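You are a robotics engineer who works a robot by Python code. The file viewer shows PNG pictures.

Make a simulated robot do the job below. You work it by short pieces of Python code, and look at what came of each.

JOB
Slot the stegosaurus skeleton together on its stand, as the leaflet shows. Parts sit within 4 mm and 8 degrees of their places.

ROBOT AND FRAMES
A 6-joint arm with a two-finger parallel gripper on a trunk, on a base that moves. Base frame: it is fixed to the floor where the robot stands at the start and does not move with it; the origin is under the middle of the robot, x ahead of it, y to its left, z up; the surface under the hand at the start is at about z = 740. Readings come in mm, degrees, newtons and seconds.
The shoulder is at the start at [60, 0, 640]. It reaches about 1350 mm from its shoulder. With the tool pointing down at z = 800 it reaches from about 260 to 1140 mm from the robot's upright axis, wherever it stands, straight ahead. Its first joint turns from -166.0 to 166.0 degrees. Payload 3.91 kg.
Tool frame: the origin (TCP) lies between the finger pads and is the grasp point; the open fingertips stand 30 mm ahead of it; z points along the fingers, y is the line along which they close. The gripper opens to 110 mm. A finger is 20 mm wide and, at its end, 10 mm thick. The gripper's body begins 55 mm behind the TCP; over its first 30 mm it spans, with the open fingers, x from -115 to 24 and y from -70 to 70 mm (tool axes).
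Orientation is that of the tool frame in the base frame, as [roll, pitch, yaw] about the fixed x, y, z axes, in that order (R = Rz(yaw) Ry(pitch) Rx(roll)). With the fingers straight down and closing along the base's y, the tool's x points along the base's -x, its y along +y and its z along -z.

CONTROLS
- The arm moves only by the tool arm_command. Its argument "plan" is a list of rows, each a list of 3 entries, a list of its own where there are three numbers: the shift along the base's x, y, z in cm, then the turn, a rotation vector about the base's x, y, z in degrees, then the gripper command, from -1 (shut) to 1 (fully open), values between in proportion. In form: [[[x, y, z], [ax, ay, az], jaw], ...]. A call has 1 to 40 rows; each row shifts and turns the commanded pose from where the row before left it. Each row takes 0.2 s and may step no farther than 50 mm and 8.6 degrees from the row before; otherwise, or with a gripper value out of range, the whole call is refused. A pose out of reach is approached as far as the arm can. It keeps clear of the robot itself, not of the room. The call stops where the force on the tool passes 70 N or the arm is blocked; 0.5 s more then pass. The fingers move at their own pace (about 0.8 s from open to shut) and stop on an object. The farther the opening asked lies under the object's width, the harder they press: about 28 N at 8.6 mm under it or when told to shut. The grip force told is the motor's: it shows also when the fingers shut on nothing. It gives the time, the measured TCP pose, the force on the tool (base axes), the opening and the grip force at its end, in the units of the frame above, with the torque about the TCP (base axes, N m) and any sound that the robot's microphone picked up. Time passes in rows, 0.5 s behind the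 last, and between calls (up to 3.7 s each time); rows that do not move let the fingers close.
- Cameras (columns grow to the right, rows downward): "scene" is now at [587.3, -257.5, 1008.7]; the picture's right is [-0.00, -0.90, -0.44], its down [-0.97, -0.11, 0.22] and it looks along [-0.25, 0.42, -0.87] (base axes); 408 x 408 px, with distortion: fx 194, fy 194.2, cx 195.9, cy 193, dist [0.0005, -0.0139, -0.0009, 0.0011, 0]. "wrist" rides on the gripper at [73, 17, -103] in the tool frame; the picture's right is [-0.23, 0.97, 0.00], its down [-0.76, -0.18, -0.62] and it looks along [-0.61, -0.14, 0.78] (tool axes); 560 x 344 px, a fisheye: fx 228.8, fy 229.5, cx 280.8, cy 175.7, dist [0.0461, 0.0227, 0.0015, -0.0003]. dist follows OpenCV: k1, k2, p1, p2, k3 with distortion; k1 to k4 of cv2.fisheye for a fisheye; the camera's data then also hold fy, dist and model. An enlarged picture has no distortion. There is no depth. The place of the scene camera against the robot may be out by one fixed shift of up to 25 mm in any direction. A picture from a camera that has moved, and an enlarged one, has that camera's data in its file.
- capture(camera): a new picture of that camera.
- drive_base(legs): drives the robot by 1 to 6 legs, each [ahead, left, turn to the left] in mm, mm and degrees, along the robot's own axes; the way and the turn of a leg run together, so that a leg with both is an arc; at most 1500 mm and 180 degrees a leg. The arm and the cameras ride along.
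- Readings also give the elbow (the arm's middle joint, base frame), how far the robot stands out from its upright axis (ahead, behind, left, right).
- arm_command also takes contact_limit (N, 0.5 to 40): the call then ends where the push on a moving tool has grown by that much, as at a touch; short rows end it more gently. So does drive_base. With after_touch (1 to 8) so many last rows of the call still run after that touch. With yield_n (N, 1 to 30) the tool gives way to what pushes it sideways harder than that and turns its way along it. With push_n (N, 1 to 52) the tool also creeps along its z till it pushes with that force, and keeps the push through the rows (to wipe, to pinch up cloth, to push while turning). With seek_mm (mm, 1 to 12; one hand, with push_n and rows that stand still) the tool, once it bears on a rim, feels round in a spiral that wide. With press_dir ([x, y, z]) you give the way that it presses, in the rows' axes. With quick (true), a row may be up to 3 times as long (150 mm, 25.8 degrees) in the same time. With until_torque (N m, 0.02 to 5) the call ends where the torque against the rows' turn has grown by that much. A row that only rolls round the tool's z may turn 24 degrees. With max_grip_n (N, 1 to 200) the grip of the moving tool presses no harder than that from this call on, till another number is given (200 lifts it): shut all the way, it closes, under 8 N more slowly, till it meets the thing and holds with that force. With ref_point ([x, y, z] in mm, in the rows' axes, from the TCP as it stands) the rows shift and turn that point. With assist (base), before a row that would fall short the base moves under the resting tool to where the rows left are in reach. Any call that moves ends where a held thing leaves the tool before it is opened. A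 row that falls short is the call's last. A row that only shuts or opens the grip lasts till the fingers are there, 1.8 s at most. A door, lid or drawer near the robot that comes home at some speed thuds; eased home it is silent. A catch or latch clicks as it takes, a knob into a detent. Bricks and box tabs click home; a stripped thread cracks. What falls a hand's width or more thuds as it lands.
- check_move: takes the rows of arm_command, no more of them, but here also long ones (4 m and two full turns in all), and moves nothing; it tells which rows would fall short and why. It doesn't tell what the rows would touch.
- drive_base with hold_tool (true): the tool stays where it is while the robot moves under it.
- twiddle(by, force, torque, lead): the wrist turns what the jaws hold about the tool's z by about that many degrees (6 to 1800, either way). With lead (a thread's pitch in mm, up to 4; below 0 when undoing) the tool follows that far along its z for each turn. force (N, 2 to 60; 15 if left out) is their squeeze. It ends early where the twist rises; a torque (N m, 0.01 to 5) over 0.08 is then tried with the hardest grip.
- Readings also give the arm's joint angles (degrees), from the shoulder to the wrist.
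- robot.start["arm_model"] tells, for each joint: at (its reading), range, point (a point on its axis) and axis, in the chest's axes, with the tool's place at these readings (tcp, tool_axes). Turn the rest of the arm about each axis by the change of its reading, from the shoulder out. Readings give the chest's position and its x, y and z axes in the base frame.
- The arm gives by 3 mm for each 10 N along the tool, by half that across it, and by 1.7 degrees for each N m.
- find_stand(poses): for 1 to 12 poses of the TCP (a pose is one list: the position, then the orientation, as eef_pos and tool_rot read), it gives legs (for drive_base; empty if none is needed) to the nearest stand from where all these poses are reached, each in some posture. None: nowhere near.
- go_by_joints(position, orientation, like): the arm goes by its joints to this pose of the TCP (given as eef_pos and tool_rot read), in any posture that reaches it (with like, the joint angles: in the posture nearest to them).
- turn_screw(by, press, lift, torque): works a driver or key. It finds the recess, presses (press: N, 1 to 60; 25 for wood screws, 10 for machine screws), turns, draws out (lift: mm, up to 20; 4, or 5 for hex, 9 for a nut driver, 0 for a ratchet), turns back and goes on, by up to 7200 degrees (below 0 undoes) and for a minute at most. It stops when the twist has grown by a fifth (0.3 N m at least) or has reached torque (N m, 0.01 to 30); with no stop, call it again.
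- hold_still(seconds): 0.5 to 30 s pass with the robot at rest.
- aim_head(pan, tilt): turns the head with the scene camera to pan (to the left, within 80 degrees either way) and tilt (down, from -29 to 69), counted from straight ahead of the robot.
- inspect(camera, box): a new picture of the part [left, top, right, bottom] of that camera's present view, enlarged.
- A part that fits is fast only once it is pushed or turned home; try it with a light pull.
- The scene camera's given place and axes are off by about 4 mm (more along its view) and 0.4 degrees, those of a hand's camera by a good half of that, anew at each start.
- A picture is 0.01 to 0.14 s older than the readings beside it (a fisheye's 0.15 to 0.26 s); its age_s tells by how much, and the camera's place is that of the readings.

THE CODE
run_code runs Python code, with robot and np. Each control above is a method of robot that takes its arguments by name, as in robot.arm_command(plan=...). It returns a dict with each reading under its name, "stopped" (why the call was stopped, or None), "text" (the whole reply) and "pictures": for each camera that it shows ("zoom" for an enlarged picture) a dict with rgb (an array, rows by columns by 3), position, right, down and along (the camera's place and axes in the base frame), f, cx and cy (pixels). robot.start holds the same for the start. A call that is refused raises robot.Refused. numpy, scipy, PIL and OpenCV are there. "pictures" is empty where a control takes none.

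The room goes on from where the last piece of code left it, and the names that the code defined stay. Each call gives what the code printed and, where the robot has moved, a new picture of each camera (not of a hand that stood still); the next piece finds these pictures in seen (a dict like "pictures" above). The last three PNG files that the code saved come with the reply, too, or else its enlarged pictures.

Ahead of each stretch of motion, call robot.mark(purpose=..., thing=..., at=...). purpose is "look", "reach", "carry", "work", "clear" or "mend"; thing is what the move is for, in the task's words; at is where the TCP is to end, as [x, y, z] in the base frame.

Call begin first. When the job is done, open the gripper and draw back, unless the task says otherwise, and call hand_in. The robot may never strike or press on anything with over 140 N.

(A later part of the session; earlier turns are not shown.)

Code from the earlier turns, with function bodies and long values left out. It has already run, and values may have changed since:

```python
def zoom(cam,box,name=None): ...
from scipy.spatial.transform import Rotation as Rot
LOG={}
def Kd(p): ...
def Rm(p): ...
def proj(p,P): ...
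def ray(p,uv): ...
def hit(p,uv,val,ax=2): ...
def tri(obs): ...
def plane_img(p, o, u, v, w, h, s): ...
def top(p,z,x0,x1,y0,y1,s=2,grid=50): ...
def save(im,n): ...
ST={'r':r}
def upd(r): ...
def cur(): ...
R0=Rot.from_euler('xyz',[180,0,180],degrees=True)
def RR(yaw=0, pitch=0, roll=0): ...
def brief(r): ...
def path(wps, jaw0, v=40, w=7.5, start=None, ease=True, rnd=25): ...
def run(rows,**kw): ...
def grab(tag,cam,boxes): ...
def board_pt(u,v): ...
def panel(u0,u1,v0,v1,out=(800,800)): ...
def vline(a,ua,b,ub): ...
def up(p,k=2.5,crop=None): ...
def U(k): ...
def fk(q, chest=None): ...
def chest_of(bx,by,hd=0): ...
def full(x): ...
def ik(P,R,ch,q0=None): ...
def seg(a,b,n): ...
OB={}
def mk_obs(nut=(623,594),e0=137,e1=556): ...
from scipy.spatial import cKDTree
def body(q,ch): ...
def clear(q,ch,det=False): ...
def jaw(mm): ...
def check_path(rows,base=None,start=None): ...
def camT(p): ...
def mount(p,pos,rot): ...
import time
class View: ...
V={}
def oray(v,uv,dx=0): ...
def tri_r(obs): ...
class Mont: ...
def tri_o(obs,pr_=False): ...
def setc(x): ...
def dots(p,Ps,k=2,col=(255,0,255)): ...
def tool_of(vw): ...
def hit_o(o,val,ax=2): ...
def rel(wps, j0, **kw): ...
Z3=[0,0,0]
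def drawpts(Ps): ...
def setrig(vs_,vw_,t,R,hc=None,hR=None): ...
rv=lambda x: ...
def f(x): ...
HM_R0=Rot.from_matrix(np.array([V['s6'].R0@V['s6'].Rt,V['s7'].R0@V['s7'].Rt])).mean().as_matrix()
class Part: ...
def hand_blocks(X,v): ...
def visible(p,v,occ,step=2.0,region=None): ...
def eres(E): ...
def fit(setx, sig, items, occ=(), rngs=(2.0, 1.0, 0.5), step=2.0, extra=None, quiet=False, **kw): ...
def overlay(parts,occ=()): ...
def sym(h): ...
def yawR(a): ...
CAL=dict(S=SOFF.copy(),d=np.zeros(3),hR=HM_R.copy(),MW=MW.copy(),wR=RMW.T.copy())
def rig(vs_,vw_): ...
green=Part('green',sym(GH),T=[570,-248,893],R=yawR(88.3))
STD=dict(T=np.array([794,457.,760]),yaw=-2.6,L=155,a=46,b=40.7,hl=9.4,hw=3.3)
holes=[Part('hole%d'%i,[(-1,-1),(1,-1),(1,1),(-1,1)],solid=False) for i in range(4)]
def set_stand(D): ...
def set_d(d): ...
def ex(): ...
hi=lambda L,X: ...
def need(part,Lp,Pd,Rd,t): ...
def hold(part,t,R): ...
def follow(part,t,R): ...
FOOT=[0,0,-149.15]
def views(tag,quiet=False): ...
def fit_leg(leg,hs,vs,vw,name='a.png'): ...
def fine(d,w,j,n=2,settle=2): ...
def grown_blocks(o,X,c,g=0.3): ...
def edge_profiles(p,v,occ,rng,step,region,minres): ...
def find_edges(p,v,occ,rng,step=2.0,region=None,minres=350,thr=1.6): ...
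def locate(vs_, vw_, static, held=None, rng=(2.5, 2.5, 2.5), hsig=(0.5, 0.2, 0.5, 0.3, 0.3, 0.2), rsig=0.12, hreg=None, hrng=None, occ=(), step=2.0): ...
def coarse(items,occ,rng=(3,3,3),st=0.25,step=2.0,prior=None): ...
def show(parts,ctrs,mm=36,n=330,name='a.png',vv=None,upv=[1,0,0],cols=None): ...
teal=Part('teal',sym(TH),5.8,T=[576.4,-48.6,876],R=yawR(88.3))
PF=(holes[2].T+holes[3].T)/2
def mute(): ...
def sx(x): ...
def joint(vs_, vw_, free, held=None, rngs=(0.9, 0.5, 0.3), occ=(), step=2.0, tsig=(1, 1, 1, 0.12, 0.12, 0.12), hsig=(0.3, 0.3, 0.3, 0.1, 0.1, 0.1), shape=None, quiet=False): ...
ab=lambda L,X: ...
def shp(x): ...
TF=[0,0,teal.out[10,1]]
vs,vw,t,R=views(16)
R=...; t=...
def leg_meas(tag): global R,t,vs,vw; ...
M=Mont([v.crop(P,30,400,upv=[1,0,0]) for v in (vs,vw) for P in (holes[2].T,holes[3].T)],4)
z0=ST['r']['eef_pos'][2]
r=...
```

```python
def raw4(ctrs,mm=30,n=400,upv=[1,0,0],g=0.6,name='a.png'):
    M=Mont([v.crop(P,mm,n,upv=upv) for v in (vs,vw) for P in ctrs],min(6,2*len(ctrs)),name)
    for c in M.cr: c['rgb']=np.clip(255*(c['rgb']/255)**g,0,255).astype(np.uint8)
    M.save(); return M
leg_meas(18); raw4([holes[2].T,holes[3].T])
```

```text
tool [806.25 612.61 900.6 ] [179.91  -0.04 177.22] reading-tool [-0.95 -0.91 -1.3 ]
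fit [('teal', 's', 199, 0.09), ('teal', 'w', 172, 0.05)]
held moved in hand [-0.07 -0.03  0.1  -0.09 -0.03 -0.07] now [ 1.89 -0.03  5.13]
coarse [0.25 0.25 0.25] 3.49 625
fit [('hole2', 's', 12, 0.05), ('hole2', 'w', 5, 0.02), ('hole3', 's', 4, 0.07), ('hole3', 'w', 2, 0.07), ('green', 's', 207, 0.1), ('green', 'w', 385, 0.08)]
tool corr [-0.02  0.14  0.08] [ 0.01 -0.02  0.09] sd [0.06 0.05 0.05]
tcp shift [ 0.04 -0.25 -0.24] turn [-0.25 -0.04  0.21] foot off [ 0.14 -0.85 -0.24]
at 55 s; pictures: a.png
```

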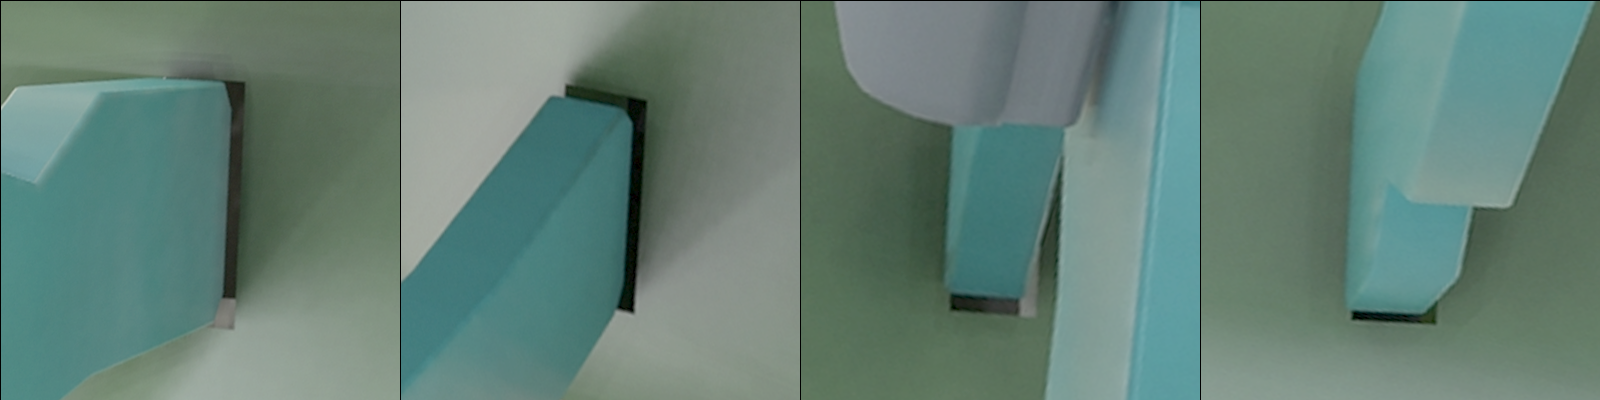

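```python
z0=ST['r']['eef_pos'][2]
r=run(fine([0,-2.4,-0.4],Z3,-1,n=5,settle=0)+fine([0,0,-5],Z3,-1,n=5,settle=0),contact_limit=4)
if not r['stopped']: r=run(fine([0,1.0,-3],Z3,-1,n=2,settle=0)+fine([0,0,-14],Z3,-1,n=6,settle=0),contact_limit=8)
print('sank',z0-r['eef_pos'][2])
```

```text
{'stopped': "stopped in row 9: the force on the tool changed by as much as was asked; the commanded pose now lies on the row's line, as far along as the tool got", 'clock': 57.2, 'eef_pos': [806.1, 608.6, 898.9], 'tool_rot': [179.7, -0.1, 177.2], 'wrist_force': [0.1, -0.2, 1.5], 'moment': [0.04, 0.0, 0.0], 'width': 5.7, 'grip_force': 28.5, 'joint angles': [-39.2, 39.0, 0.0, 51.8, 0.2, 88.7, 42.0]}
  >> ["joints allow a turn about the tool's z of: [130.0, -210.0]", "stopped in row 9: the force on the tool changed by as much as was asked; the commanded pose now lies on the row's line, as far along as the tool got"]
sank 0.39999999999997726
at 57 s; pictures: scene, wrist
```

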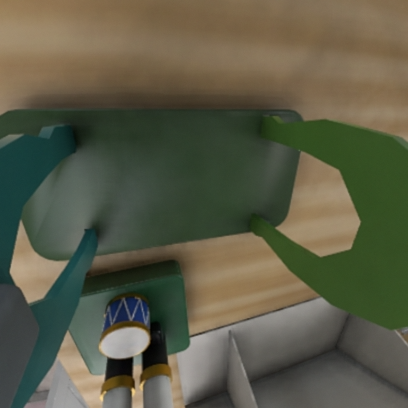

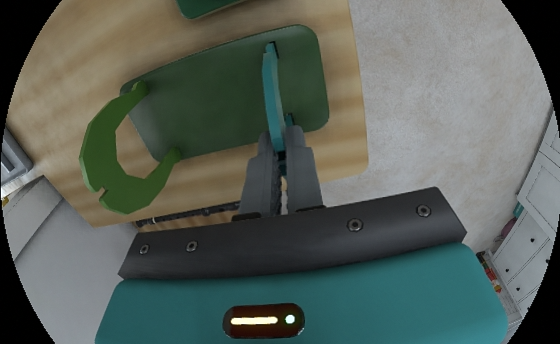

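```python
leg_meas(19); raw4([holes[2].T,holes[3].T])
```

```text
tool [806.95 609.83 900.65] [179.83  -0.05 177.22] reading-tool [-0.85 -1.23 -1.75]
fit [('teal', 's', 202, 0.09), ('teal', 'w', 174, 0.04)]
held moved in hand [-0.11 -0.08  0.23 -0.06 -0.08  0.02] now [ 1.94 -0.05  5.13]
coarse [-0.    0.25  0.25] 3.47 627
fit [('hole2', 'w', 9, 0.07), ('hole3', 's', 3, 0.06), ('hole3', 'w', 12, 0.03), ('green', 's', 195, 0.06), ('green', 'w', 379, 0.07)]
tool corr [-0.15  0.51 -0.01] [-0.1  -0.    0.09] sd [0.05 0.05 0.06]
tcp shift [-0.58  2.43 -0.32] turn [-0.31 -0.01  0.22] foot off [-0.56  1.69 -0.32]
at 57 s; pictures: a.png
```

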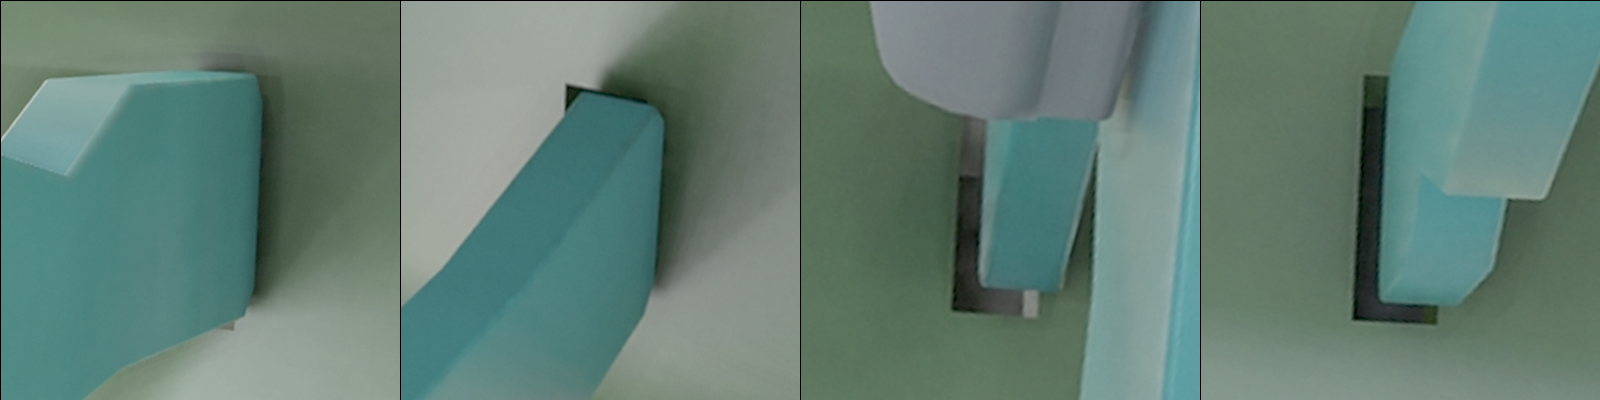

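```python
z0=ST['r']['eef_pos'][2]
r=run([[Z3,Z3,-1]]*2+fine([-0.4,4.0,0],Z3,-1,n=8,settle=2),push_n=3)
print('sank',z0-r['eef_pos'][2])
```

```text
{'stopped': None, 'clock': 59.8, 'eef_pos': [805.1, 614.0, 895.2], 'tool_rot': [-179.7, -0.1, 177.3], 'wrist_force': [-0.5, -3.2, 1.5], 'moment': [-0.31, 0.0, 0.0], 'width': 5.7, 'grip_force': 28.8, 'joint angles': [-39.5, 39.4, 0.0, 51.4, -0.1, 89.1, 42.3]}
  >> ['mean force: [0.15, -1.79, 0.67]', "joints allow a turn about the tool's z of: [130.0, -210.0]"]
sank 3.699999999999932
at 60 s; pictures: scene, wrist
```

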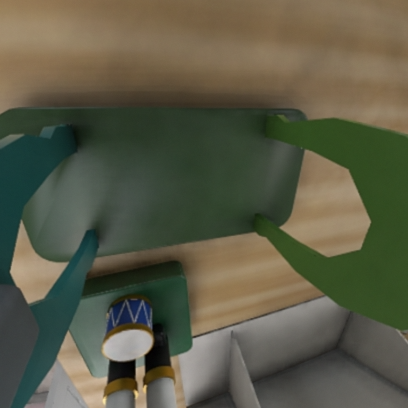

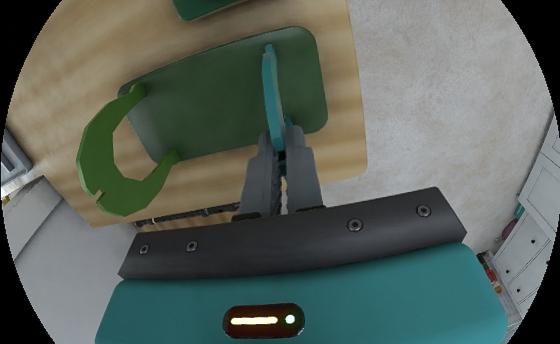

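```python
r=run(fine([0,-2.2,-3],Z3,-1,n=2,settle=0)+fine([0,0,-16],Z3,-1,n=6,settle=0),contact_limit=9)
print('sank',z0-r['eef_pos'][2])
```

```text
{'stopped': "stopped in row 8: the force on the tool changed by as much as was asked; the commanded pose now lies on the row's line, as far along as the tool got", 'clock': 62.1, 'eef_pos': [804.8, 610.8, 884.6], 'tool_rot': [179.7, -0.1, 177.2], 'wrist_force': [0.0, 0.4, 0.5], 'moment': [0.03, 0.01, -0.01], 'width': 5.7, 'grip_force': 28.6, 'joint angles': [-39.3, 38.9, 0.0, 53.7, 0.3, 87.0, 42.1]}
  >> ["joints allow a turn about the tool's z of: [130.0, -210.0]", "stopped in row 8: the force on the tool changed by as much as was asked; the commanded pose now lies on the row's line, as far along as the tool got"]
sank 14.299999999999955
at 62 s; pictures: scene, wrist
```

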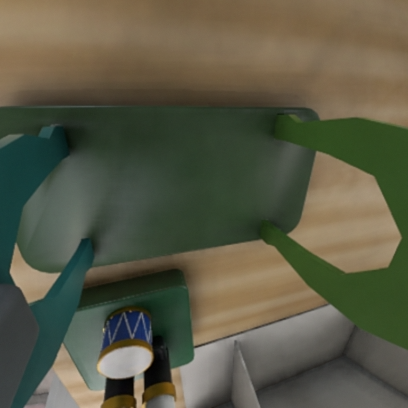

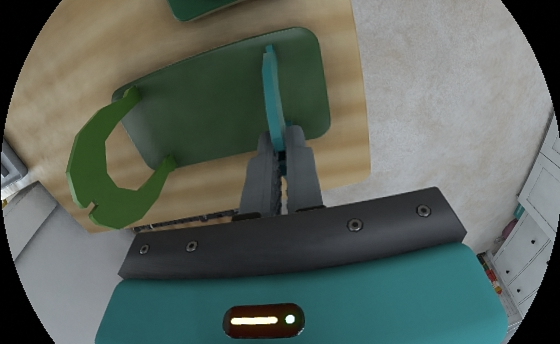

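```python
leg_meas(20); print(teal.T,teal.w(TF),teal.inh[0],green.T)
sp=lambda v:v.plane([770,120,765],[0,-1,0],[-1,0,0],520,135,3.6)
def mkview(raw,tiles,tool=None):
    v=View('scene',raw); v.tiles=sorted(tiles,key=lambda t:t['f']); v.c=v.c0+CAL['S']+(v.R0.T@(HM_R0@CAL['d'])); v.R=CAL['hR']@HM_R0.T@v.R0; v.t=v.c+[0,0,500]; v.Rt=R0.as_matrix(); v.width=110; return v
V['s4']=mkview(LOG['s4'],[LOG['z4_%d'%i] for i in range(5)])
save(np.vstack([sp(V['s4']),sp(V['w12'])]),'b.png')
```

```text
tool [805.65 611.44 884.67] [179.79  -0.04 177.22] reading-tool [-0.85 -0.64 -0.07]
fit [('teal', 's', 158, 0.08), ('teal', 'w', 154, 0.04)]
held moved in hand [-0.07  0.    0.03  0.   -0.04 -0.03] now [ 1.96 -0.03  5.08]
coarse [0.25 0.25 0.25] 3.36 590
fit [('hole2', 's', 8, 0.02), ('hole2', 'w', 1, 0.11), ('hole3', 's', 12, 0.04), ('hole3', 'w', 9, 0.03), ('green', 's', 181, 0.07), ('green', 'w', 349, 0.07)]
tool corr [-0.06  0.57  0.02] [-0.12 -0.02  0.06] sd [0.06 0.04 0.04]
tcp shift [ 0.48  0.65 15.65] turn [-0.3  -0.06  0.24] foot off [ 0.63 -0.08 15.65]
[803.71 612.14 879.78] [803.56 612.83 748.98] [ 2.07 -0.    4.94] [796.62 460.4  897.22]
at 62 s; pictures: b.png
```

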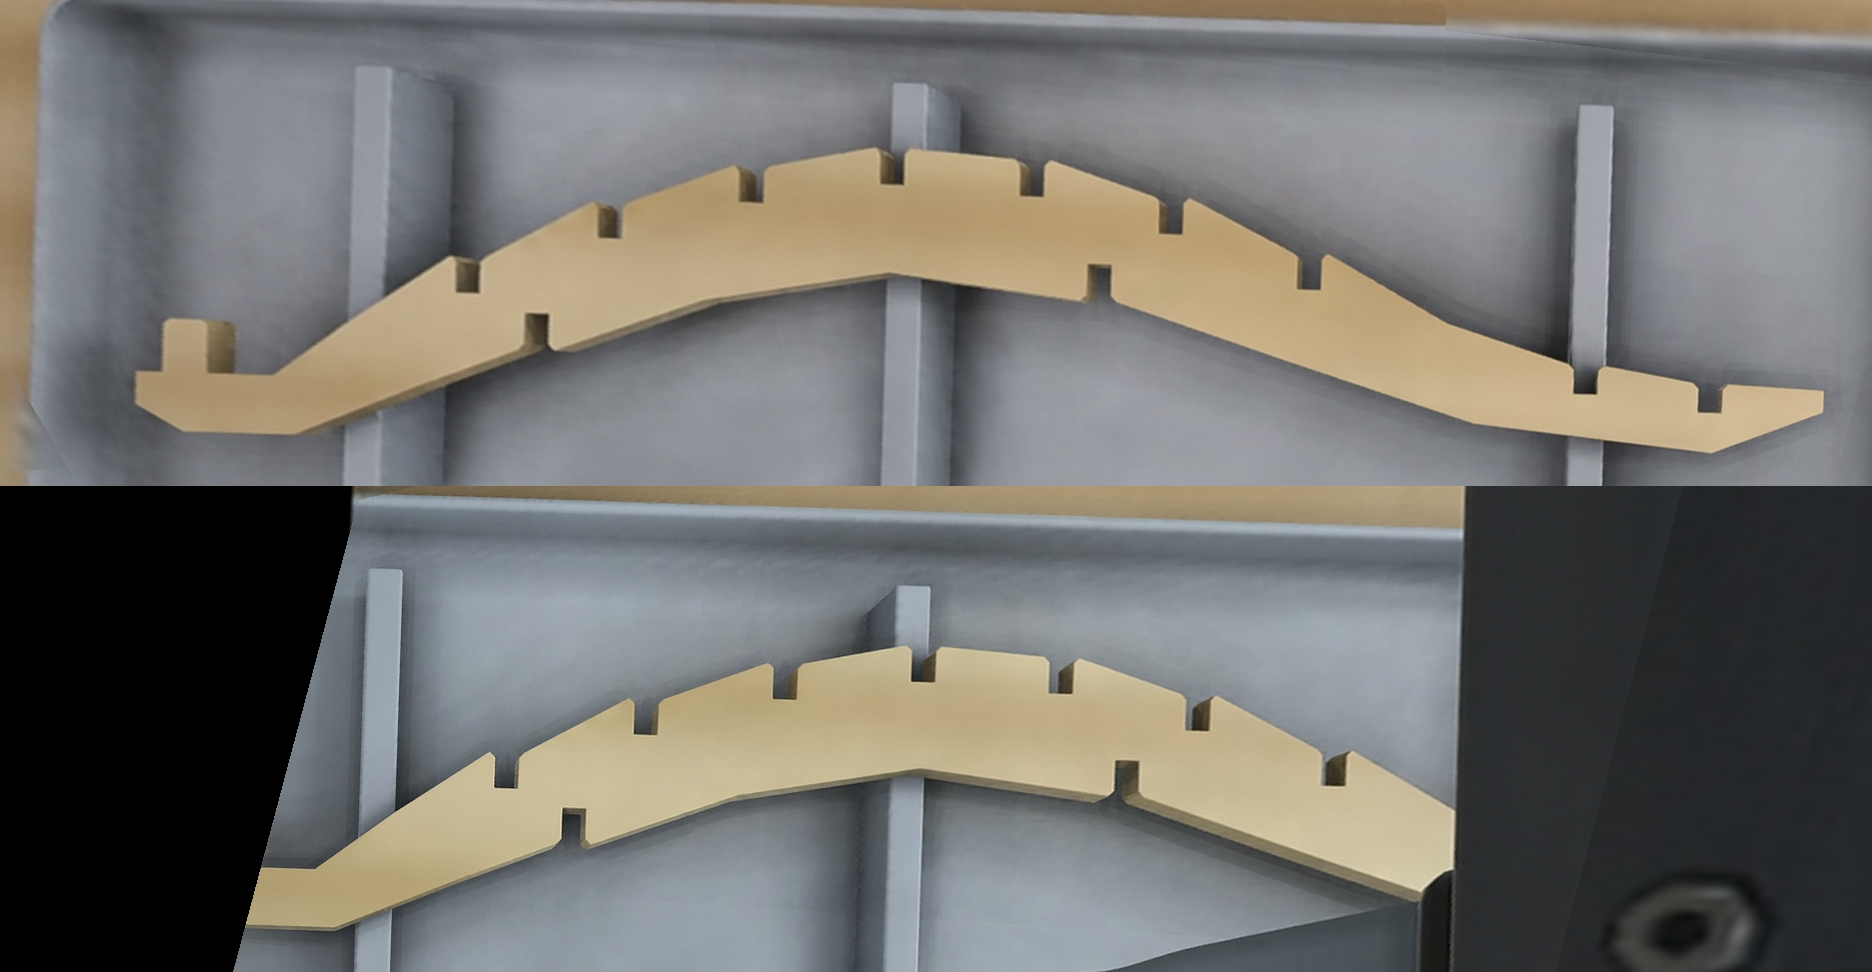

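```python
px=[(136,371),(163,372),(163,323),(168,318),(203,319),(207,324),(206,373),(274,375),(452,256),(457,261),(456,292),(479,293),(480,260),(486,255),(594,203),(598,207),(597,237),(620,238),(621,208),(627,203),(736,166),(740,170),(739,201),(763,202),(764,171),(769,166),(877,148),(881,152),(881,184),(904,185),(905,154),(910,149),(1016,158),(1021,163),(1020,196),(1043,197),(1044,166),(1050,160),(1155,201),(1160,207),(1159,233),(1182,234),(1183,203),(1189,199),(1293,255),(1298,261),(1297,289),(1320,290),(1321,259),(1327,254),(1447,323),(1570,364),(1574,369),(1573,393),(1597,394),(1598,370),(1603,366),(1694,382),(1698,388),(1697,412),(1721,413),(1722,388),(1727,384),(1823,391),(1822,414),(1711,453),(1474,423),(1116,302),(1110,296),(1111,265),(1087,264),(1086,295),(1081,299),(891,273),(712,299),(553,350),(548,346),(549,314),(525,313),(524,343),(519,348),(299,433),(183,431),(135,402)]
B=np.array([[770-v/3.6,120-u/3.6] for u,v in px]); o=np.array([770-264.5/3.6,120-1099/3.6])
a=np.radians(1.75); ax=np.array([np.sin(a),np.cos(a)]); az=np.array([np.cos(a),-np.sin(a)])
SO=np.c_[(B-o)@ax,(B-o)@az]/1.021
Rs=np.array([[ax[0],ax[1],0],[0,0,0],[az[0],az[1],0]]).T; Rs[:,1]=np.cross(Rs[:,2],Rs[:,0])
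spine=Part('spine',SO,5.8,T=[770-274/3.6,120-1126/3.6,762],R=Rs); print(Rs[:,1])
v4=V['s4']; c4=v4.c.copy(); R4=v4.R.copy()
# first bring the early head picture into line
tgt=spine.T+[0,0,2.9]; seenP=np.array([o[0],o[1],765]); c4=tgt+(c4-seenP)/1.021; v4.c=c4
for k in (6,12,13): rig(V['s%d'%k],V['w%d'%k])
vl=[v4,V['w12'],V['w13'],V['w6']]; cs=[v.c.copy() for v in vl]; T0=spine.T.copy()
for v in vl[1:]: print(coarse([(spine,v)],[spine],(3,3,0.1)))
```

```text
[-0.  0.  1.]
(array([ 0.25,  0.25, -0.1 ]), np.float64(3.0), 537)
(array([-0.75, -0.5 , -0.1 ]), np.float64(3.04), 423)
(array([-1.  ,  0.25, -0.1 ]), np.float64(3.53), 406)
at 62 s; pictures: none, as the robot has not moved
```

```python
nv=len(SO)
def sx(x):
    spine.T=T0+[x[0],x[1],0]; spine.R=rv([0,0,x[2]])@Rs
    v4.c=cs[0]+x[3:6]; v4.R=rv(x[6:9])@R4; vl[2].c=cs[2]+x[9:12]; vl[3].c=cs[3]+x[12:15]
    spine.out=SO+x[15:].reshape(-1,2)
t0=time.time()
x,sd=fit(sx,[1,1,.3,3,3,3,.4,.4,.4]+[1]*6+[.35]*(2*nv),[(spine,v) for v in vl],rngs=(1.5,.8,.4),step=2.5)
print(time.time()-t0,x[:15]); SO=spine.out.copy()
NOT=[(SO[i]+SO[i+1])/2 for i in (10,16,22,28,34,40,46,53,59)]; LN=[(SO[i]+SO[i+1])/2 for i in (69,77)]
print(np.array(NOT).T,np.array(LN),[round(np.linalg.norm(SO[i]-SO[i+1]),2) for i in (10,16,22,28,34,40,46,53,59,69,77)])
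xs,ys=SO.T; cr_=xs*np.roll(ys,-1)-np.roll(xs,-1)*ys; Ar=cr_.sum()/2; com=np.array([((xs+np.roll(xs,-1))*cr_).sum(),((ys+np.roll(ys,-1))*cr_).sum()])/6/Ar
print('area',Ar,'com',com,spine.w([com[0],0,com[1]]),spine.T,np.degrees(np.arctan2(spine.R[0,0],spine.R[1,0])))
print(SO[:8].T,SO[[62,63,64,65,66,73,74,81,82,83]].T)
print('slot bottoms',green.w([0,0,green.out[0,1]]),teal.w([0,0,teal.out[0,1]]))
M=Mont([V['w12'].crop(spine.w([60,0,10]),330,1500,upv=[1,0,0],h=420)],1); M.save(overlay([spine]))
```

```text
fit [('spine', 's', 635, 0.04), ('spine', 'w', 436, 0.05), ('spine', 'w', 355, 0.03), ('spine', 'w', 323, 0.05)]
12.135889530181885 [ 0.11  0.2  -0.01 -1.12 -0.63 -0.46 -0.22  0.12 -0.01  1.37  0.58 -1.
  1.41 -0.8  -1.97]
[[ 171.67  133.42   95.15   56.88   18.7   -19.34  -57.44 -133.46 -167.41]
 [ -13.      3.02   14.01   20.01   17.89    8.79   -5.21  -31.3   -35.35]] [[ -0.44   0.01]
 [152.29 -17.97]] [np.float64(6.3), np.float64(6.54), np.float64(6.69), np.float64(6.58), np.float64(6.56), np.float64(6.58), np.float64(6.53), np.float64(6.63), np.float64(6.64), np.float64(6.65), np.float64(6.08)]
area 12125.749391365003 com [ 43.2 -10.9] [ 684.43 -149.07  762.  ] [ 694.   -192.58  762.  ] 1.7615003710145767
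[[261.18 254.04 254.33 252.73 243.2  242.33 242.13 224.5 ]
 [-36.97 -37.   -23.69 -22.4  -22.46 -22.67 -37.01 -37.03]] [[-171.84 -198.23 -198.01 -168.3  -102.97   56.75  106.43  217.98  247.76
   261.26]
 [ -27.52  -28.44  -34.37  -46.27  -40.17   -4.    -12.75  -52.97  -53.15
   -45.8 ]]
slot bottoms [796.63 460.43 885.99] [803.69 612.2  868.35]
at 62 s; pictures: a.png
```

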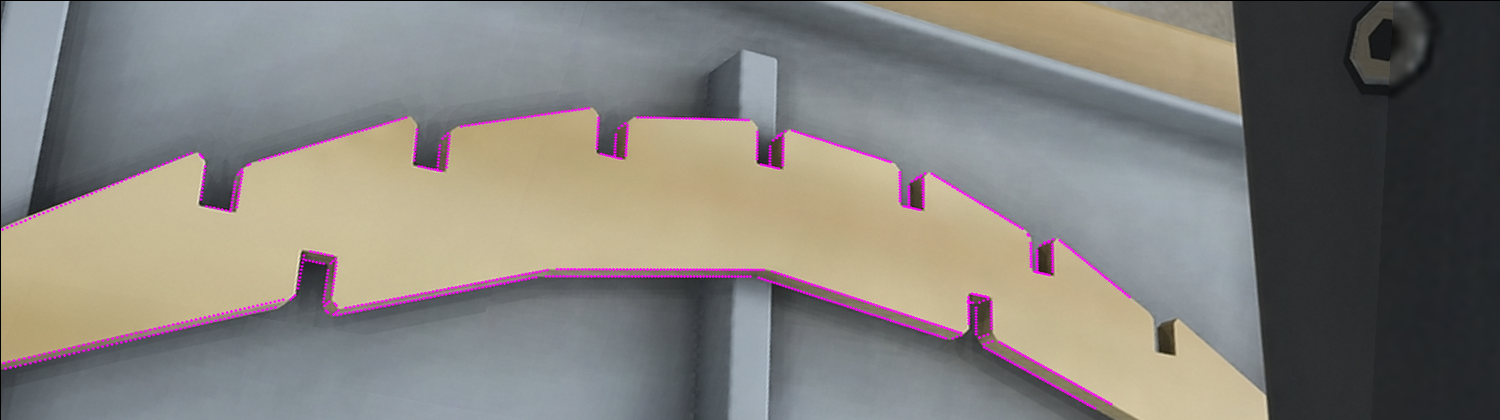

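```python
print(ST['r']['stands out'])
c1=V['w12'].crop([805,-60,800],330,600,upv=[0,0,1]); c2=V['s4'].crop([830,-90,830],330,600,upv=[0,0,1]); c3=V['w6'].crop([805,-150,800],330,600,upv=[0,0,1])
M=Mont([c1,c2,c3],3)
```

```text
[920.0, 305.0, 670.0, 305.0]
at 62 s; pictures: a.png
```

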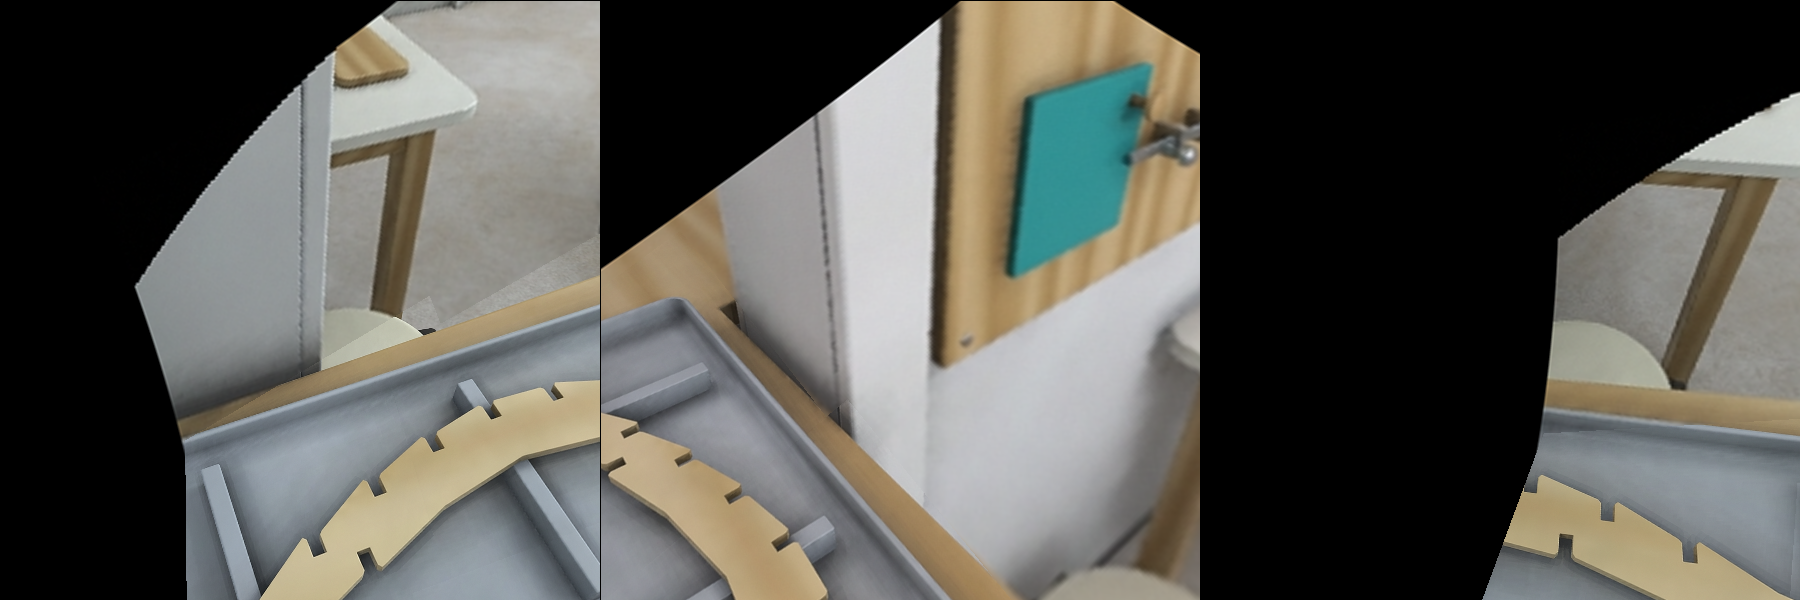

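```python
def vl2(a,b):
    (va,da),(vb,db)=a,b; da=(va.R.T@da)[:2]; db=(vb.R.T@db)[:2]
    s_=np.linalg.solve(np.array([da,-db]).T,(vb.c-va.c)[:2]); return va.c[:2]+s_[0]*da
print('groove',vl2(M.ob(303,200),M.ob(826,240)),'corner',vl2(M.ob(328,200),M.ob(843,240)))
for y in (-85,-95,-105): print(y,hit_o(M.ob(928,400),y,1),hit_o(M.ob(944,367),y,1),hit_o(M.ob(1012,275),y-15,1),hit_o(M.ob(1188,155),y-40,1))
print('table edge',hit_o(M.ob(320,372),740),hit_o(M.ob(590,283),740),hit_o(M.ob(1700,391),740))
for z in (758,762,766): print(z,'rim',hit_o(M.ob(330,390),z),hit_o(M.ob(590,309),z),hit_o(M.ob(1700,425),z),hit_o(M.ob(900,545),z))
def RS(theta,psi):
    # hand from beyond the spine's back, leaned by theta; wrist camera towards the head end
    X=spine0[1][:,0]; U_=spine0[1][:,2]; n=np.array([0,0,1.]); th,ps=np.radians([theta,psi])
    d=-np.sin(th)*U_-np.cos(th)*n; z=np.cos(ps)*d+np.sin(ps)*X; x=np.cos(ps)*X-np.sin(ps)*d
    return Rot.from_matrix(np.c_[x,np.cross(z,x),z])
spine0=(spine.T.copy(),spine.R.copy())
for th in (30,35,40,45,50):
    q,e=ik([722,-200,780],RS(th,10),chest_of(-1.8,-3.5),[15,25,0,80,0,100,80]); print(th,q,round(e,1))
```

```text
groove [803.62 -61.19] corner [805.17 -74.89]
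-85 [858.77 -85.   734.11] [872.14 -85.   755.51] [ 912.3  -100.    817.95] [1050.14 -125.    869.11]
-95 [849.39 -95.   747.  ] [862.16 -95.   767.44] [ 899.69 -110.    827.76] [1028.33 -135.    877.47]
-105 [ 840.   -105.    759.89] [ 852.18 -105.    779.38] [ 887.08 -120.    837.57] [1006.53 -145.    885.84]
table edge [795.28 -69.63 740.  ] [ 792.54 -275.51  740.  ] [ 795.76 -272.55  740.  ]
758 rim [769.83 -64.04 758.  ] [ 762.44 -241.94  758.  ] [ 762.31 -264.35  758.  ] [ 764.45 -169.5   758.  ]
762 rim [767.39 -62.76 762.  ] [ 760.11 -238.2   762.  ] [ 760.03 -263.09  762.  ] [ 762.7  -171.61  762.  ]
766 rim [764.95 -61.49 766.  ] [ 757.77 -234.46  766.  ] [ 757.74 -261.83  766.  ] [ 760.95 -173.71  766.  ]
30 [17.4  24.8   0.   92.01  2.   94.74 76.66] 0.0
35 [17.11 26.44  0.   90.48  1.05 99.43 77.64] 0.0
40 [ 16.86  28.05   0.    89.09   0.18 104.02  78.53] 0.0
45 [ 16.63  29.63   0.    87.84  -0.64 108.53  79.34] 0.0
50 [ 16.42  31.17   0.    86.74  -1.42 112.94  80.08] 0.0
at 62 s; pictures: none, as the robot has not moved
```

```python
teal.held=False
W=[[804,y,z] for y in np.linspace(-76,78,18) for z in np.linspace(740,1400,67)]
W+=[[x,y,z] for x,y in [(x,80) for x in range(805,1100,10)]+[(x,-78 if x<865 else -95 if x<905 else -110 if x<1000 else -140) for x in range(805,1100,10)] for z in np.linspace(740,1400,67)]
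OB['wall']=(np.array(W,float),0); TREES={k:cKDTree(v[0]) for k,v in OB.items()}
def body(q,ch):
    pts,axs,t,R=fk(q,ch); sh,el,f0,wr=pts[1],pts[2],pts[3],pts[4]
    S=[(seg(sh,el,25),56,'upper'),(el[None],88,'elbow'),(seg(f0,wr,20),54,'fore'),(wr[None],62,'wrist'),(seg(wr,t-R[:,2]*120,5),45,'flange')]
    T=lambda L:np.array(L,float)@R.T+t
    S.append((T([[0,y,z] for y in (-50,-25,0,25,50) for z in (-80,-110)]),27,'hand'))
    S.append((T([[73,17,-108]]),28,'wcam'))
    S.append((T([[-75,-22,-55],[-92,-10,-90],[-85,0,-130]]),38,'head'))
    return S
def scoop_pose(X=30,theta=40,psi=16,w=27,gap=2.5,floor=743.0,lift=1.0):
    R=RS(theta,psi); Rm_=R.as_matrix(); T,Rs_=spine0
    E=T+Rs_@[X,-2.9,np.interp(X,SO[[32,31],0],SO[[32,31],1])]      # lower corner of the back edge
    low=min((Rm_@[x_,w/2+10,30])[2] for x_ in (-10,10))
    k=(floor+lift-low-E[2]+(Rm_@[0,w/2-gap,0])[2])/-Rm_[2,2]          # E lies at tool (0, w/2-gap, k)
    return E-Rm_@[0,w/2-gap,k],R,E,30-k
PS,RSc,E0,ov=scoop_pose(); print(PS,E0,'overlap',ov,RSc.as_euler('xyz',degrees=True))
Rm_=RSc.as_matrix(); print('B tip',[PS+Rm_@[x_,-13.5,30] for x_ in (-10,10)],'head low',PS+Rm_@[-80,-2,-38])
PRE=PS-Rm_[:,2]*35
p,R=cur(); up_=p+[0,0,75]
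rows=path([([790,500,1000],RR(-4),jaw(27)),([760,390,1030],RR(-12),jaw(27)),([620,160,1040],RR(-50),jaw(27)),([650,-150,960],RS(12,6),jaw(27)),(PRE-Rm_[:,2]*25+[-15,-10,10],RS(36,16),jaw(27)),(PRE,RSc,jaw(27))],jaw(26),rnd=60,start=(p+[0,0,60],R))
p_=p+[0,0,60]; ch=chest_of(-1.8,-3.5); q=ST['r']['joint angles']; Rr=R; out=[]
for s_,w_,_ in rows:
    p_=p_+np.array(s_)*10; Rr=Rot.from_rotvec(w_,degrees=True)*Rr; q,e=ik(p_,Rr,ch,q); out.append(clear(q,ch))
print(out); q,e=ik(PS,RSc,ch,q); print(q,e,clear(q,ch))
```

```text
[ 729.11 -170.06  783.31] [ 723.35 -163.47  759.1 ] overlap 6.727128677190489 [-138.88  -12.19   77.8 ]
B tip [array([ 698.43, -170.46,  767.78]), array([ 702.56, -151.36,  772.01])] head low [ 734.19 -257.64  795.68]
[(48, 'wcam', 'nut'), (45, 'wcam', 'nut'), (54, 'wcam', 'nut'), (71, 'wcam', 'nut'), (93, 'wcam', 'nut'), (118, 'wcam', 'nut'), (143, 'wcam', 'nut'), (165, 'wcam', 'nut'), (157, 'head', 'wall'), (122, 'head', 'wall'), (91, 'head', 'wall'), (74, 'head', 'wall'), (75, 'head', 'wall'), (84, 'head', 'wall'), (89, 'head', 'wall'), (89, 'head', 'wall'), (89, 'head', 'wall'), (83, 'hand', 'wall'), (75, 'wrist', 'wall'), (67, 'wrist', 'wall'), (68, 'wrist', 'wall'), (73, 'wrist', 'wall'), (56, 'wcam', 'wall'), (36, 'wcam', 'wall'), (33, 'wcam', 'wall'), (43, 'wcam', 'wall'), (31, 'wcam', 'wall'), (24, 'wcam', 'wall')]
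[ 16.19  28.12   0.    89.02   6.73 105.07  80.68] 4.135795593879151e-13 (27, 'wcam', 'wall')
at 62 s; pictures: none, as the robot has not moved
```

```python
p,R=cur()
robot.mark(purpose='clear',thing='teal leg',at=(p+[0,0,60]).tolist())
r=run([[Z3,Z3,jaw(22)]]+rel([([0,0,60],jaw(26))],jaw(22),v=35))
robot.mark(purpose='reach',thing='spine',at=PS.tolist())
rows=path([([790,500,1000],RR(-4),jaw(27)),([760,390,1030],RR(-12),jaw(27)),([620,160,1040],RR(-50),jaw(27)),([650,-165,960],RS(12,6),jaw(27)),(PRE-Rm_[:,2]*25+[-15,-18,10],RS(36,16),jaw(27)),(PRE+[0,-4,0],RSc,jaw(27))],jaw(26),rnd=60)
if check_path(rows)>20: r=run(rows+[[Z3,Z3,jaw(27)]]*2)
```

```text
{'stopped': None, 'clock': 63.8, 'eef_pos': [804.4, 611.7, 941.4], 'tool_rot': [179.7, 0.2, 176.8], 'wrist_force': [-0.1, 0.6, 0.0], 'moment': [0.02, 0.0, -0.02], 'width': 25.6, 'grip_force': 0.1, 'joint angles': [-39.4, 39.5, 0.0, 46.3, 0.0, 93.6, 42.6]}
  >> ["joints allow a turn about the tool's z of: [130.0, -210.0]"]
28 rows; min clearance ((28, 'wcam', 'wall'), 0, [750.0, -184.0, 809.0]) max ik err 0 end q [ 17.  29.   0.  84.   7. 109.  80.]
{'stopped': None, 'clock': 70.5, 'eef_pos': [751.0, -184.4, 810.7], 'tool_rot': [-138.8, -12.1, 78.1], 'wrist_force': [1.0, -1.5, 0.0], 'moment': [0.03, 0.02, 0.0], 'width': 26.9, 'grip_force': 0.1, 'joint angles': [16.7, 28.7, 0.0, 84.3, 6.3, 108.9, 80.4]}
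  >> ['mean force: [-0.2, 0.32, 0.03]', "joints allow a turn about the tool's z of: [60.0, -220.0]"]
at 70 s; pictures: scene, wrist
```

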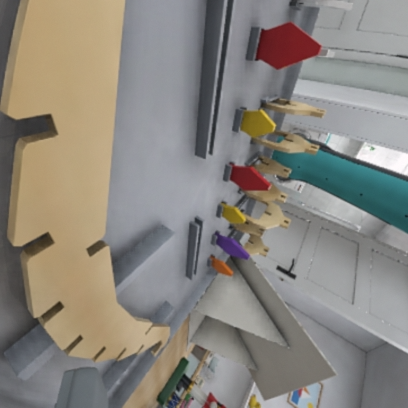

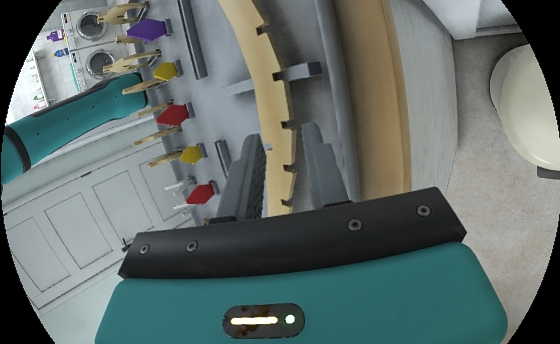

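```python
vs,vw,t,R=views(21)
for b in ([0,0,170,170],[0,140,150,290],[0,270,138,408],[225,0,333,108],[205,90,305,190],[195,180,295,280]): vs.add(b)
for b in ([215,0,327,112],[235,95,347,207],[100,0,212,112],[130,100,242,212]): vw.add(b)
cs_,cw_=vs.c.copy(),vw.c.copy(); Rs0,Rw0=vs.R.copy(),vw.R.copy()
shw=coarse([(spine,vw)],[spine],(3,3,3)); shs=coarse([(spine,vs)],[spine],(4,4,4)); print(shw,shs)
def sx(x):
    vw.c=cw_-shw[0]+x[:3]; vs.c=cs_-shs[0]+x[3:6]; vw.R=Rw0@rv(x[6:9]).T; vs.R=Rs0@rv(x[6:9]).T
x,sd=fit(sx,[2]*6+[.15]*3,[(spine,vs),(spine,vw)],rngs=(1.2,.6,.3)); print('wrist corr',vw.c-cw_,'head corr',vs.c-cs_,x[6:],sd)
print('head extra, base',(vs.c-cs_)-(vw.c-cw_),'dz effect',(R-np.diag([-1,1,-1.]))[:,2])
show([spine],[E0],120,500,upv=[0,1,0])
```

```text
tool [ 752.02 -185.4   811.16] [-138.68  -12.18   78.08] reading-tool [-1.02  1.   -0.46]
(array([-2. ,  1.5, -0.5]), np.float64(3.71), 393) (array([-4.  ,  2.25,  0.  ]), np.float64(3.4), 321)
fit [('spine', 's', 397, 0.04), ('spine', 'w', 385, 0.05)]
wrist corr [ 2.32 -1.62  0.33] head corr [ 4.29 -1.72 -0.58] [0.09 0.09 0.  ] [0.09 0.05 0.12 0.06 0.04 0.05 0.01 0.04 0.01]
head extra, base [ 1.97 -0.11 -0.91] dz effect [-0.61  0.29  0.27]
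at 70 s; pictures: a.png
```

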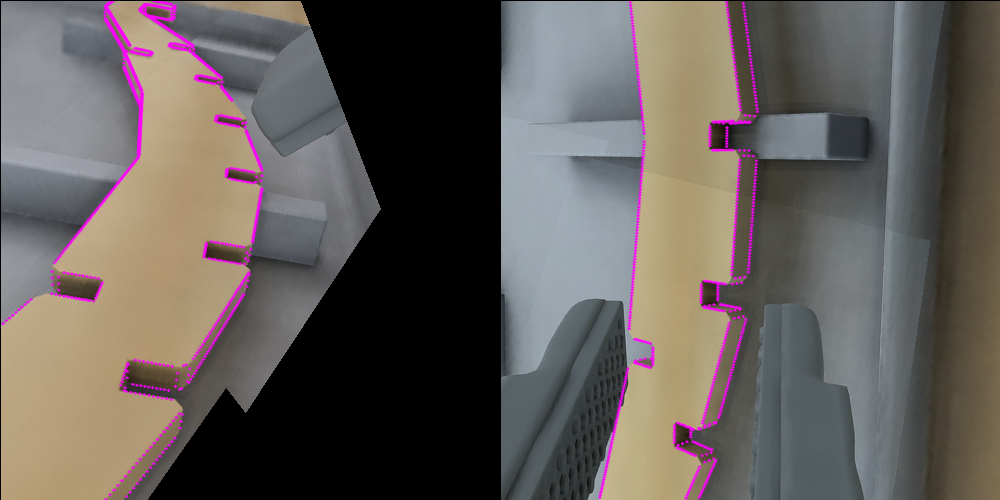

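```python
CAL['d'][2]=-2.8; CAL['S'][2]-=2.8
t_true=t+(vw.c-cw_); d=PS-t_true; print(d)
mid=PS-Rm_[:,2]*18-t_true
r=run(rel([(mid,jaw(27)),(d,jaw(27))],jaw(27),v=5,rnd=3),contact_limit=3)
```

```text
[-25.24  16.95 -28.18]
{'stopped': None, 'clock': 72.8, 'eef_pos': [726.2, -166.2, 784.3], 'tool_rot': [-138.8, -12.1, 78.1], 'wrist_force': [0.0, 0.4, 0.1], 'moment': [-0.01, -0.03, 0.04], 'width': 26.9, 'grip_force': 0.0, 'joint angles': [16.0, 27.0, 0.0, 90.1, 6.7, 104.8, 80.5]}
  >> ["joints allow a turn about the tool's z of: [70.0, -230.0]"]
at 73 s; pictures: scene, wrist
```

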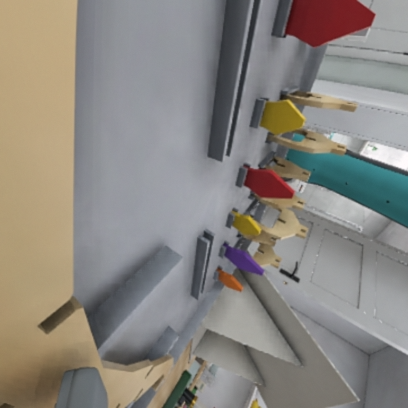

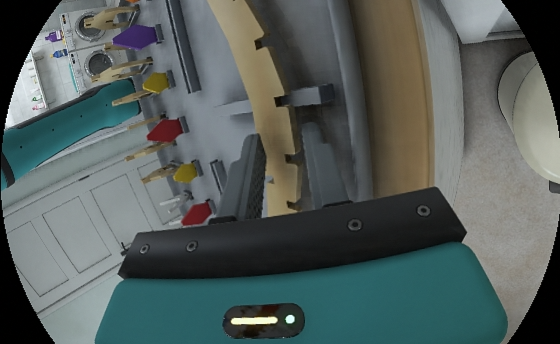

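```python
def spine_tiles():
    for b in ([0,0,200,200],[0,190,218,408]): vs.add(b)
    for b in ([205,0,327,122],[235,90,347,202]): vw.add(b)
vs,vw,t,R=views(22); spine_tiles()
t,R=locate(vs,vw,[spine],rng=(4,3,3))
print('true tool',t,'want',PS,'edge in tool',R.T@(E0-t),'A corners',[t+R@[x_,13.5+10,30] for x_ in (-10,10)])
Mont([vw.crop(E0,60,500),vs.crop(E0,60,500)],2).save(overlay([spine]))
```

```text
tool [ 727.42 -168.1   784.17] [-138.68  -12.19   78.08] reading-tool [-1.22  1.9   0.13]
coarse [ 3.5  -1.25  1.25] 3.03 271
fit [('spine', 's', 18, 0.03), ('spine', 'w', 284, 0.05)]
tool corr [ 3.88 -1.31  1.25] [ 0.11  0.24 -0.07] sd [0.05 0.04 0.06]
true tool [ 731.3  -169.4   785.42] want [ 729.11 -170.06  783.31] edge in tool [-1.53 10.91 25.87] A corners [array([ 728.66, -170.58,  746.12]), array([ 732.74, -151.47,  750.37])]
at 73 s; pictures: a.png
```

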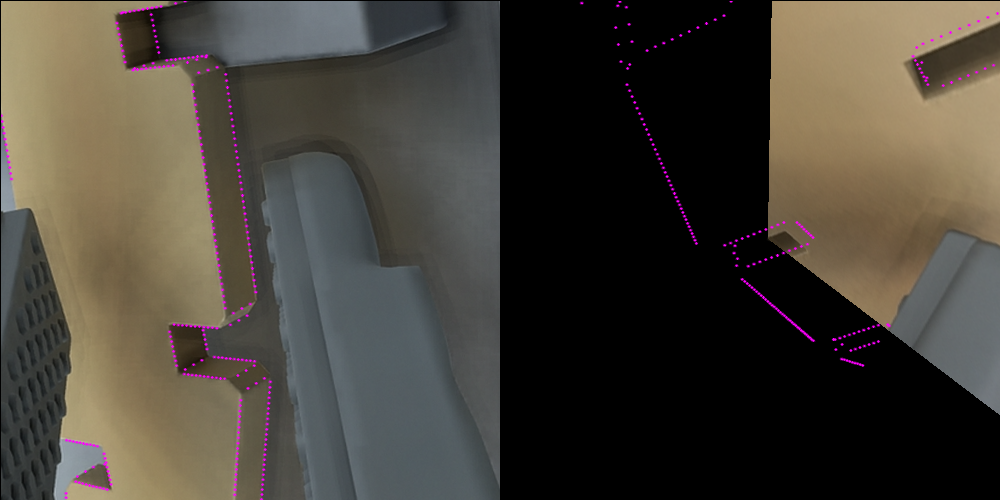

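```python
p0,_=cur()
r=run(fine(Rm_[:,2]*9,Z3,jaw(27),n=9,settle=0),contact_limit=2.5)
print(Rm_.T@(cur()[0]-p0))
```

```text
{'stopped': "stopped in row 3: the force on the tool changed by as much as was asked; the commanded pose now lies on the row's line, as far along as the tool got", 'clock': 74.0, 'eef_pos': [724.7, -167.8, 783.6], 'tool_rot': [-138.8, -12.1, 78.1], 'wrist_force': [0.0, -0.8, 1.5], 'moment': [-0.03, 0.02, 0.04], 'width': 26.4, 'grip_force': 0.1, 'joint angles': [16.0, 27.0, 0.0, 90.2, 6.7, 104.7, 80.5]}
  >> ["joints allow a turn about the tool's z of: [70.0, -230.0]", "stopped in row 3: the force on the tool changed by as much as was asked; the commanded pose now lies on the row's line, as far along as the tool got"]
[-1.99 -0.66  0.96]
at 74 s; pictures: scene, wrist
```

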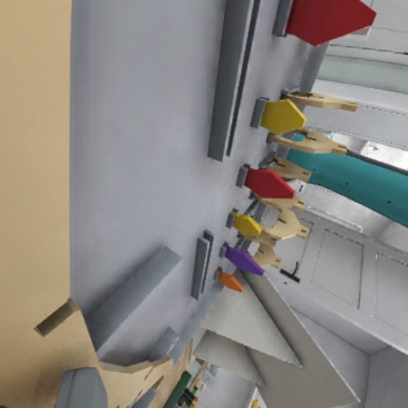

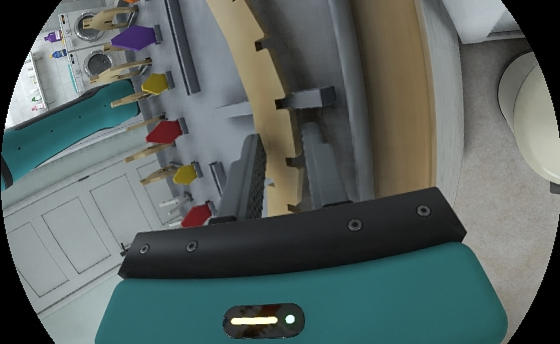

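```python
vs,vw,t,R=views(23); spine_tiles(); tg=t.copy()
for v in (vs,vw): v.c=v.c+[3.5,-1.3,1.2]
cw_,Rw0=vw.c.copy(),vw.R.copy(); shw=coarse([(spine,vw)],[spine],(3,3,3)); print(shw)
def sx(x): vw.c=cw_-shw[0]+x[:3]; vw.R=Rw0@rv(x[3:]).T
x,sd=fit(sx,[2]*3+[.1]*3,[(spine,vw)],rngs=(1.0,.5,.3)); R=rv(x[3:])@R; t=vw.c-R@CAL['MW']
print('true tool',t,t-tg,'edge in tool',R.T@(E0-t),'A corners',[t+R@[x_,13.5+10,30] for x_ in (-10,10)])
Mont([vw.crop(E0,70,600)],1).save(overlay([spine]))
```

```text
tool [ 726.73 -167.7   783.87] [-138.71  -12.18   78.09] reading-tool [-2.03 -0.1  -0.27]
(array([ 0.5 , -1.25,  1.  ]), np.float64(3.63), 242)
fit [('spine', 'w', 258, 0.05)]
true tool [ 729.62 -167.9   783.79] [ 2.89 -0.2  -0.07] edge in tool [-2.25 11.12 23.24] A corners [array([ 727.05, -169.14,  744.5 ]), array([ 731.12, -150.01,  748.72])]
at 74 s; pictures: a.png
```

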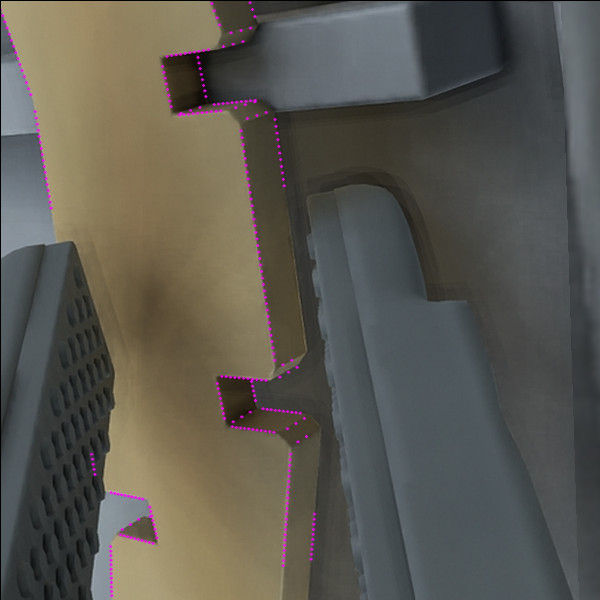

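```python
U_=spine0[1][:,2]
robot.mark(purpose='work',thing='spine',at=(t-U_*22+[0,0,55]).tolist())
r=run(fine(-U_*4+[0,0,0.4],Z3,jaw(27),n=2,settle=0)+[[Z3,Z3,-1]],max_grip_n=4)
```

```text
{'stopped': None, 'clock': 75.6, 'eef_pos': [721.9, -167.1, 783.2], 'tool_rot': [-138.5, -12.2, 77.9], 'wrist_force': [0.0, -0.2, 1.9], 'moment': [-0.08, 0.14, -0.02], 'width': 20.5, 'grip_force': 4.4, 'joint angles': [16.1, 26.7, 0.0, 90.7, 6.7, 104.8, 80.5]}
  >> ["joints allow a turn about the tool's z of: [70.0, -230.0]"]
at 76 s; pictures: scene, wrist
```

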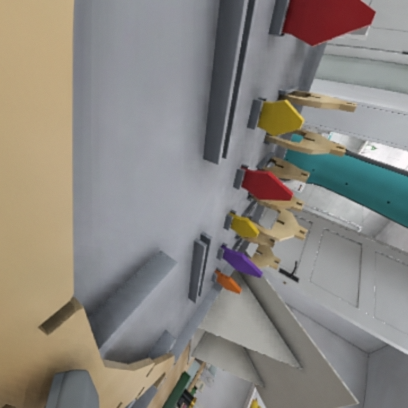

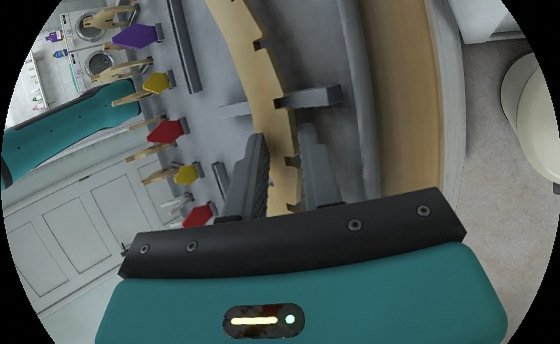

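```python
def arc(al):
    b=np.radians(50-al); w=5.8/np.cos(b)+9.5*np.tan(b); w0=5.8/np.cos(np.radians(50))+9.5*np.tan(np.radians(50)); a=np.radians(al)
    return U_*(-73*(1-np.cos(a))+0.766*(w0-w)/2-4*al/50)+np.array([0,0,73*np.sin(a)-0.643*(w0-w)/2])
def arc_rows(a0,a1,n): 
    al=np.linspace(a0,a1,n+1); return [[list(map(float,(arc(al[i+1])-arc(al[i]))/10)),Z3,-1] for i in range(n)]
r=run(arc_rows(0,26,7))
```

```text
{'stopped': 'stopped in row 3: the held thing left the tool; the commanded pose is now the measured one', 'clock': 76.6, 'eef_pos': [720.6, -165.8, 787.2], 'tool_rot': [-138.6, -12.3, 78.0], 'wrist_force': [-0.5, 1.1, -0.2], 'moment': [0.01, 0.02, 0.0], 'width': 10.3, 'grip_force': 0.0, 'joint angles': [16.0, 26.4, 0.0, 90.6, 6.8, 105.1, 80.5]}
  >> ["joints allow a turn about the tool's z of: [70.0, -230.0]", 'stopped in row 3: the held thing left the tool; the commanded pose is now the measured one']
at 77 s; pictures: scene, wrist
```

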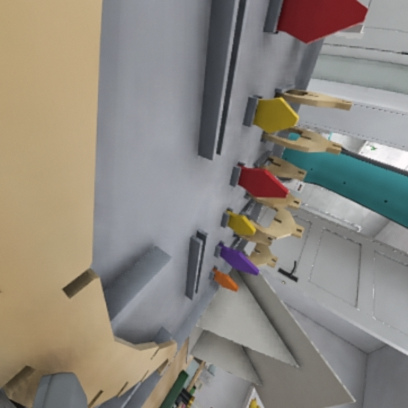

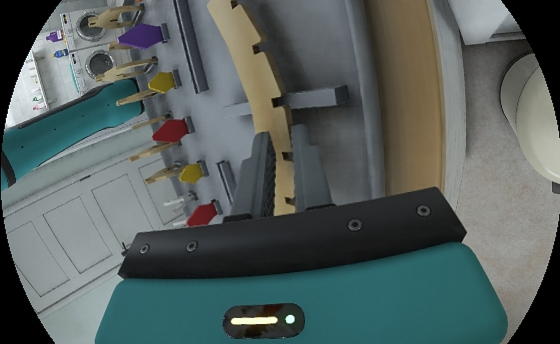

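```python
vs,vw,t,R=views(24); spine_tiles(); vw.add([190,0,302,112]); vs.add([80,200,230,350])
off=np.array([3.2,-0.7,0.4]); 
for v in (vs,vw): v.c=v.c+off; v.t=v.t+off
t=t+off
a=vw.plane([760,-60,764.9],[0,-1,0],[-1,0,0],190,110,5); b=V['w23'].plane([760,-60,764.9],[0,-1,0],[-1,0,0],190,110,5)
save(np.hstack([a,b]),'b.png')
Mont([vw.crop(E0,70,600),vs.crop(E0+[-20,0,0],70,600)],2)
```

```text
tool [ 722.17 -166.64  788.59] [-138.46  -12.33   78.03] reading-tool [-1.57  0.84 -1.39]
at 77 s; pictures: b.png, a.png
```

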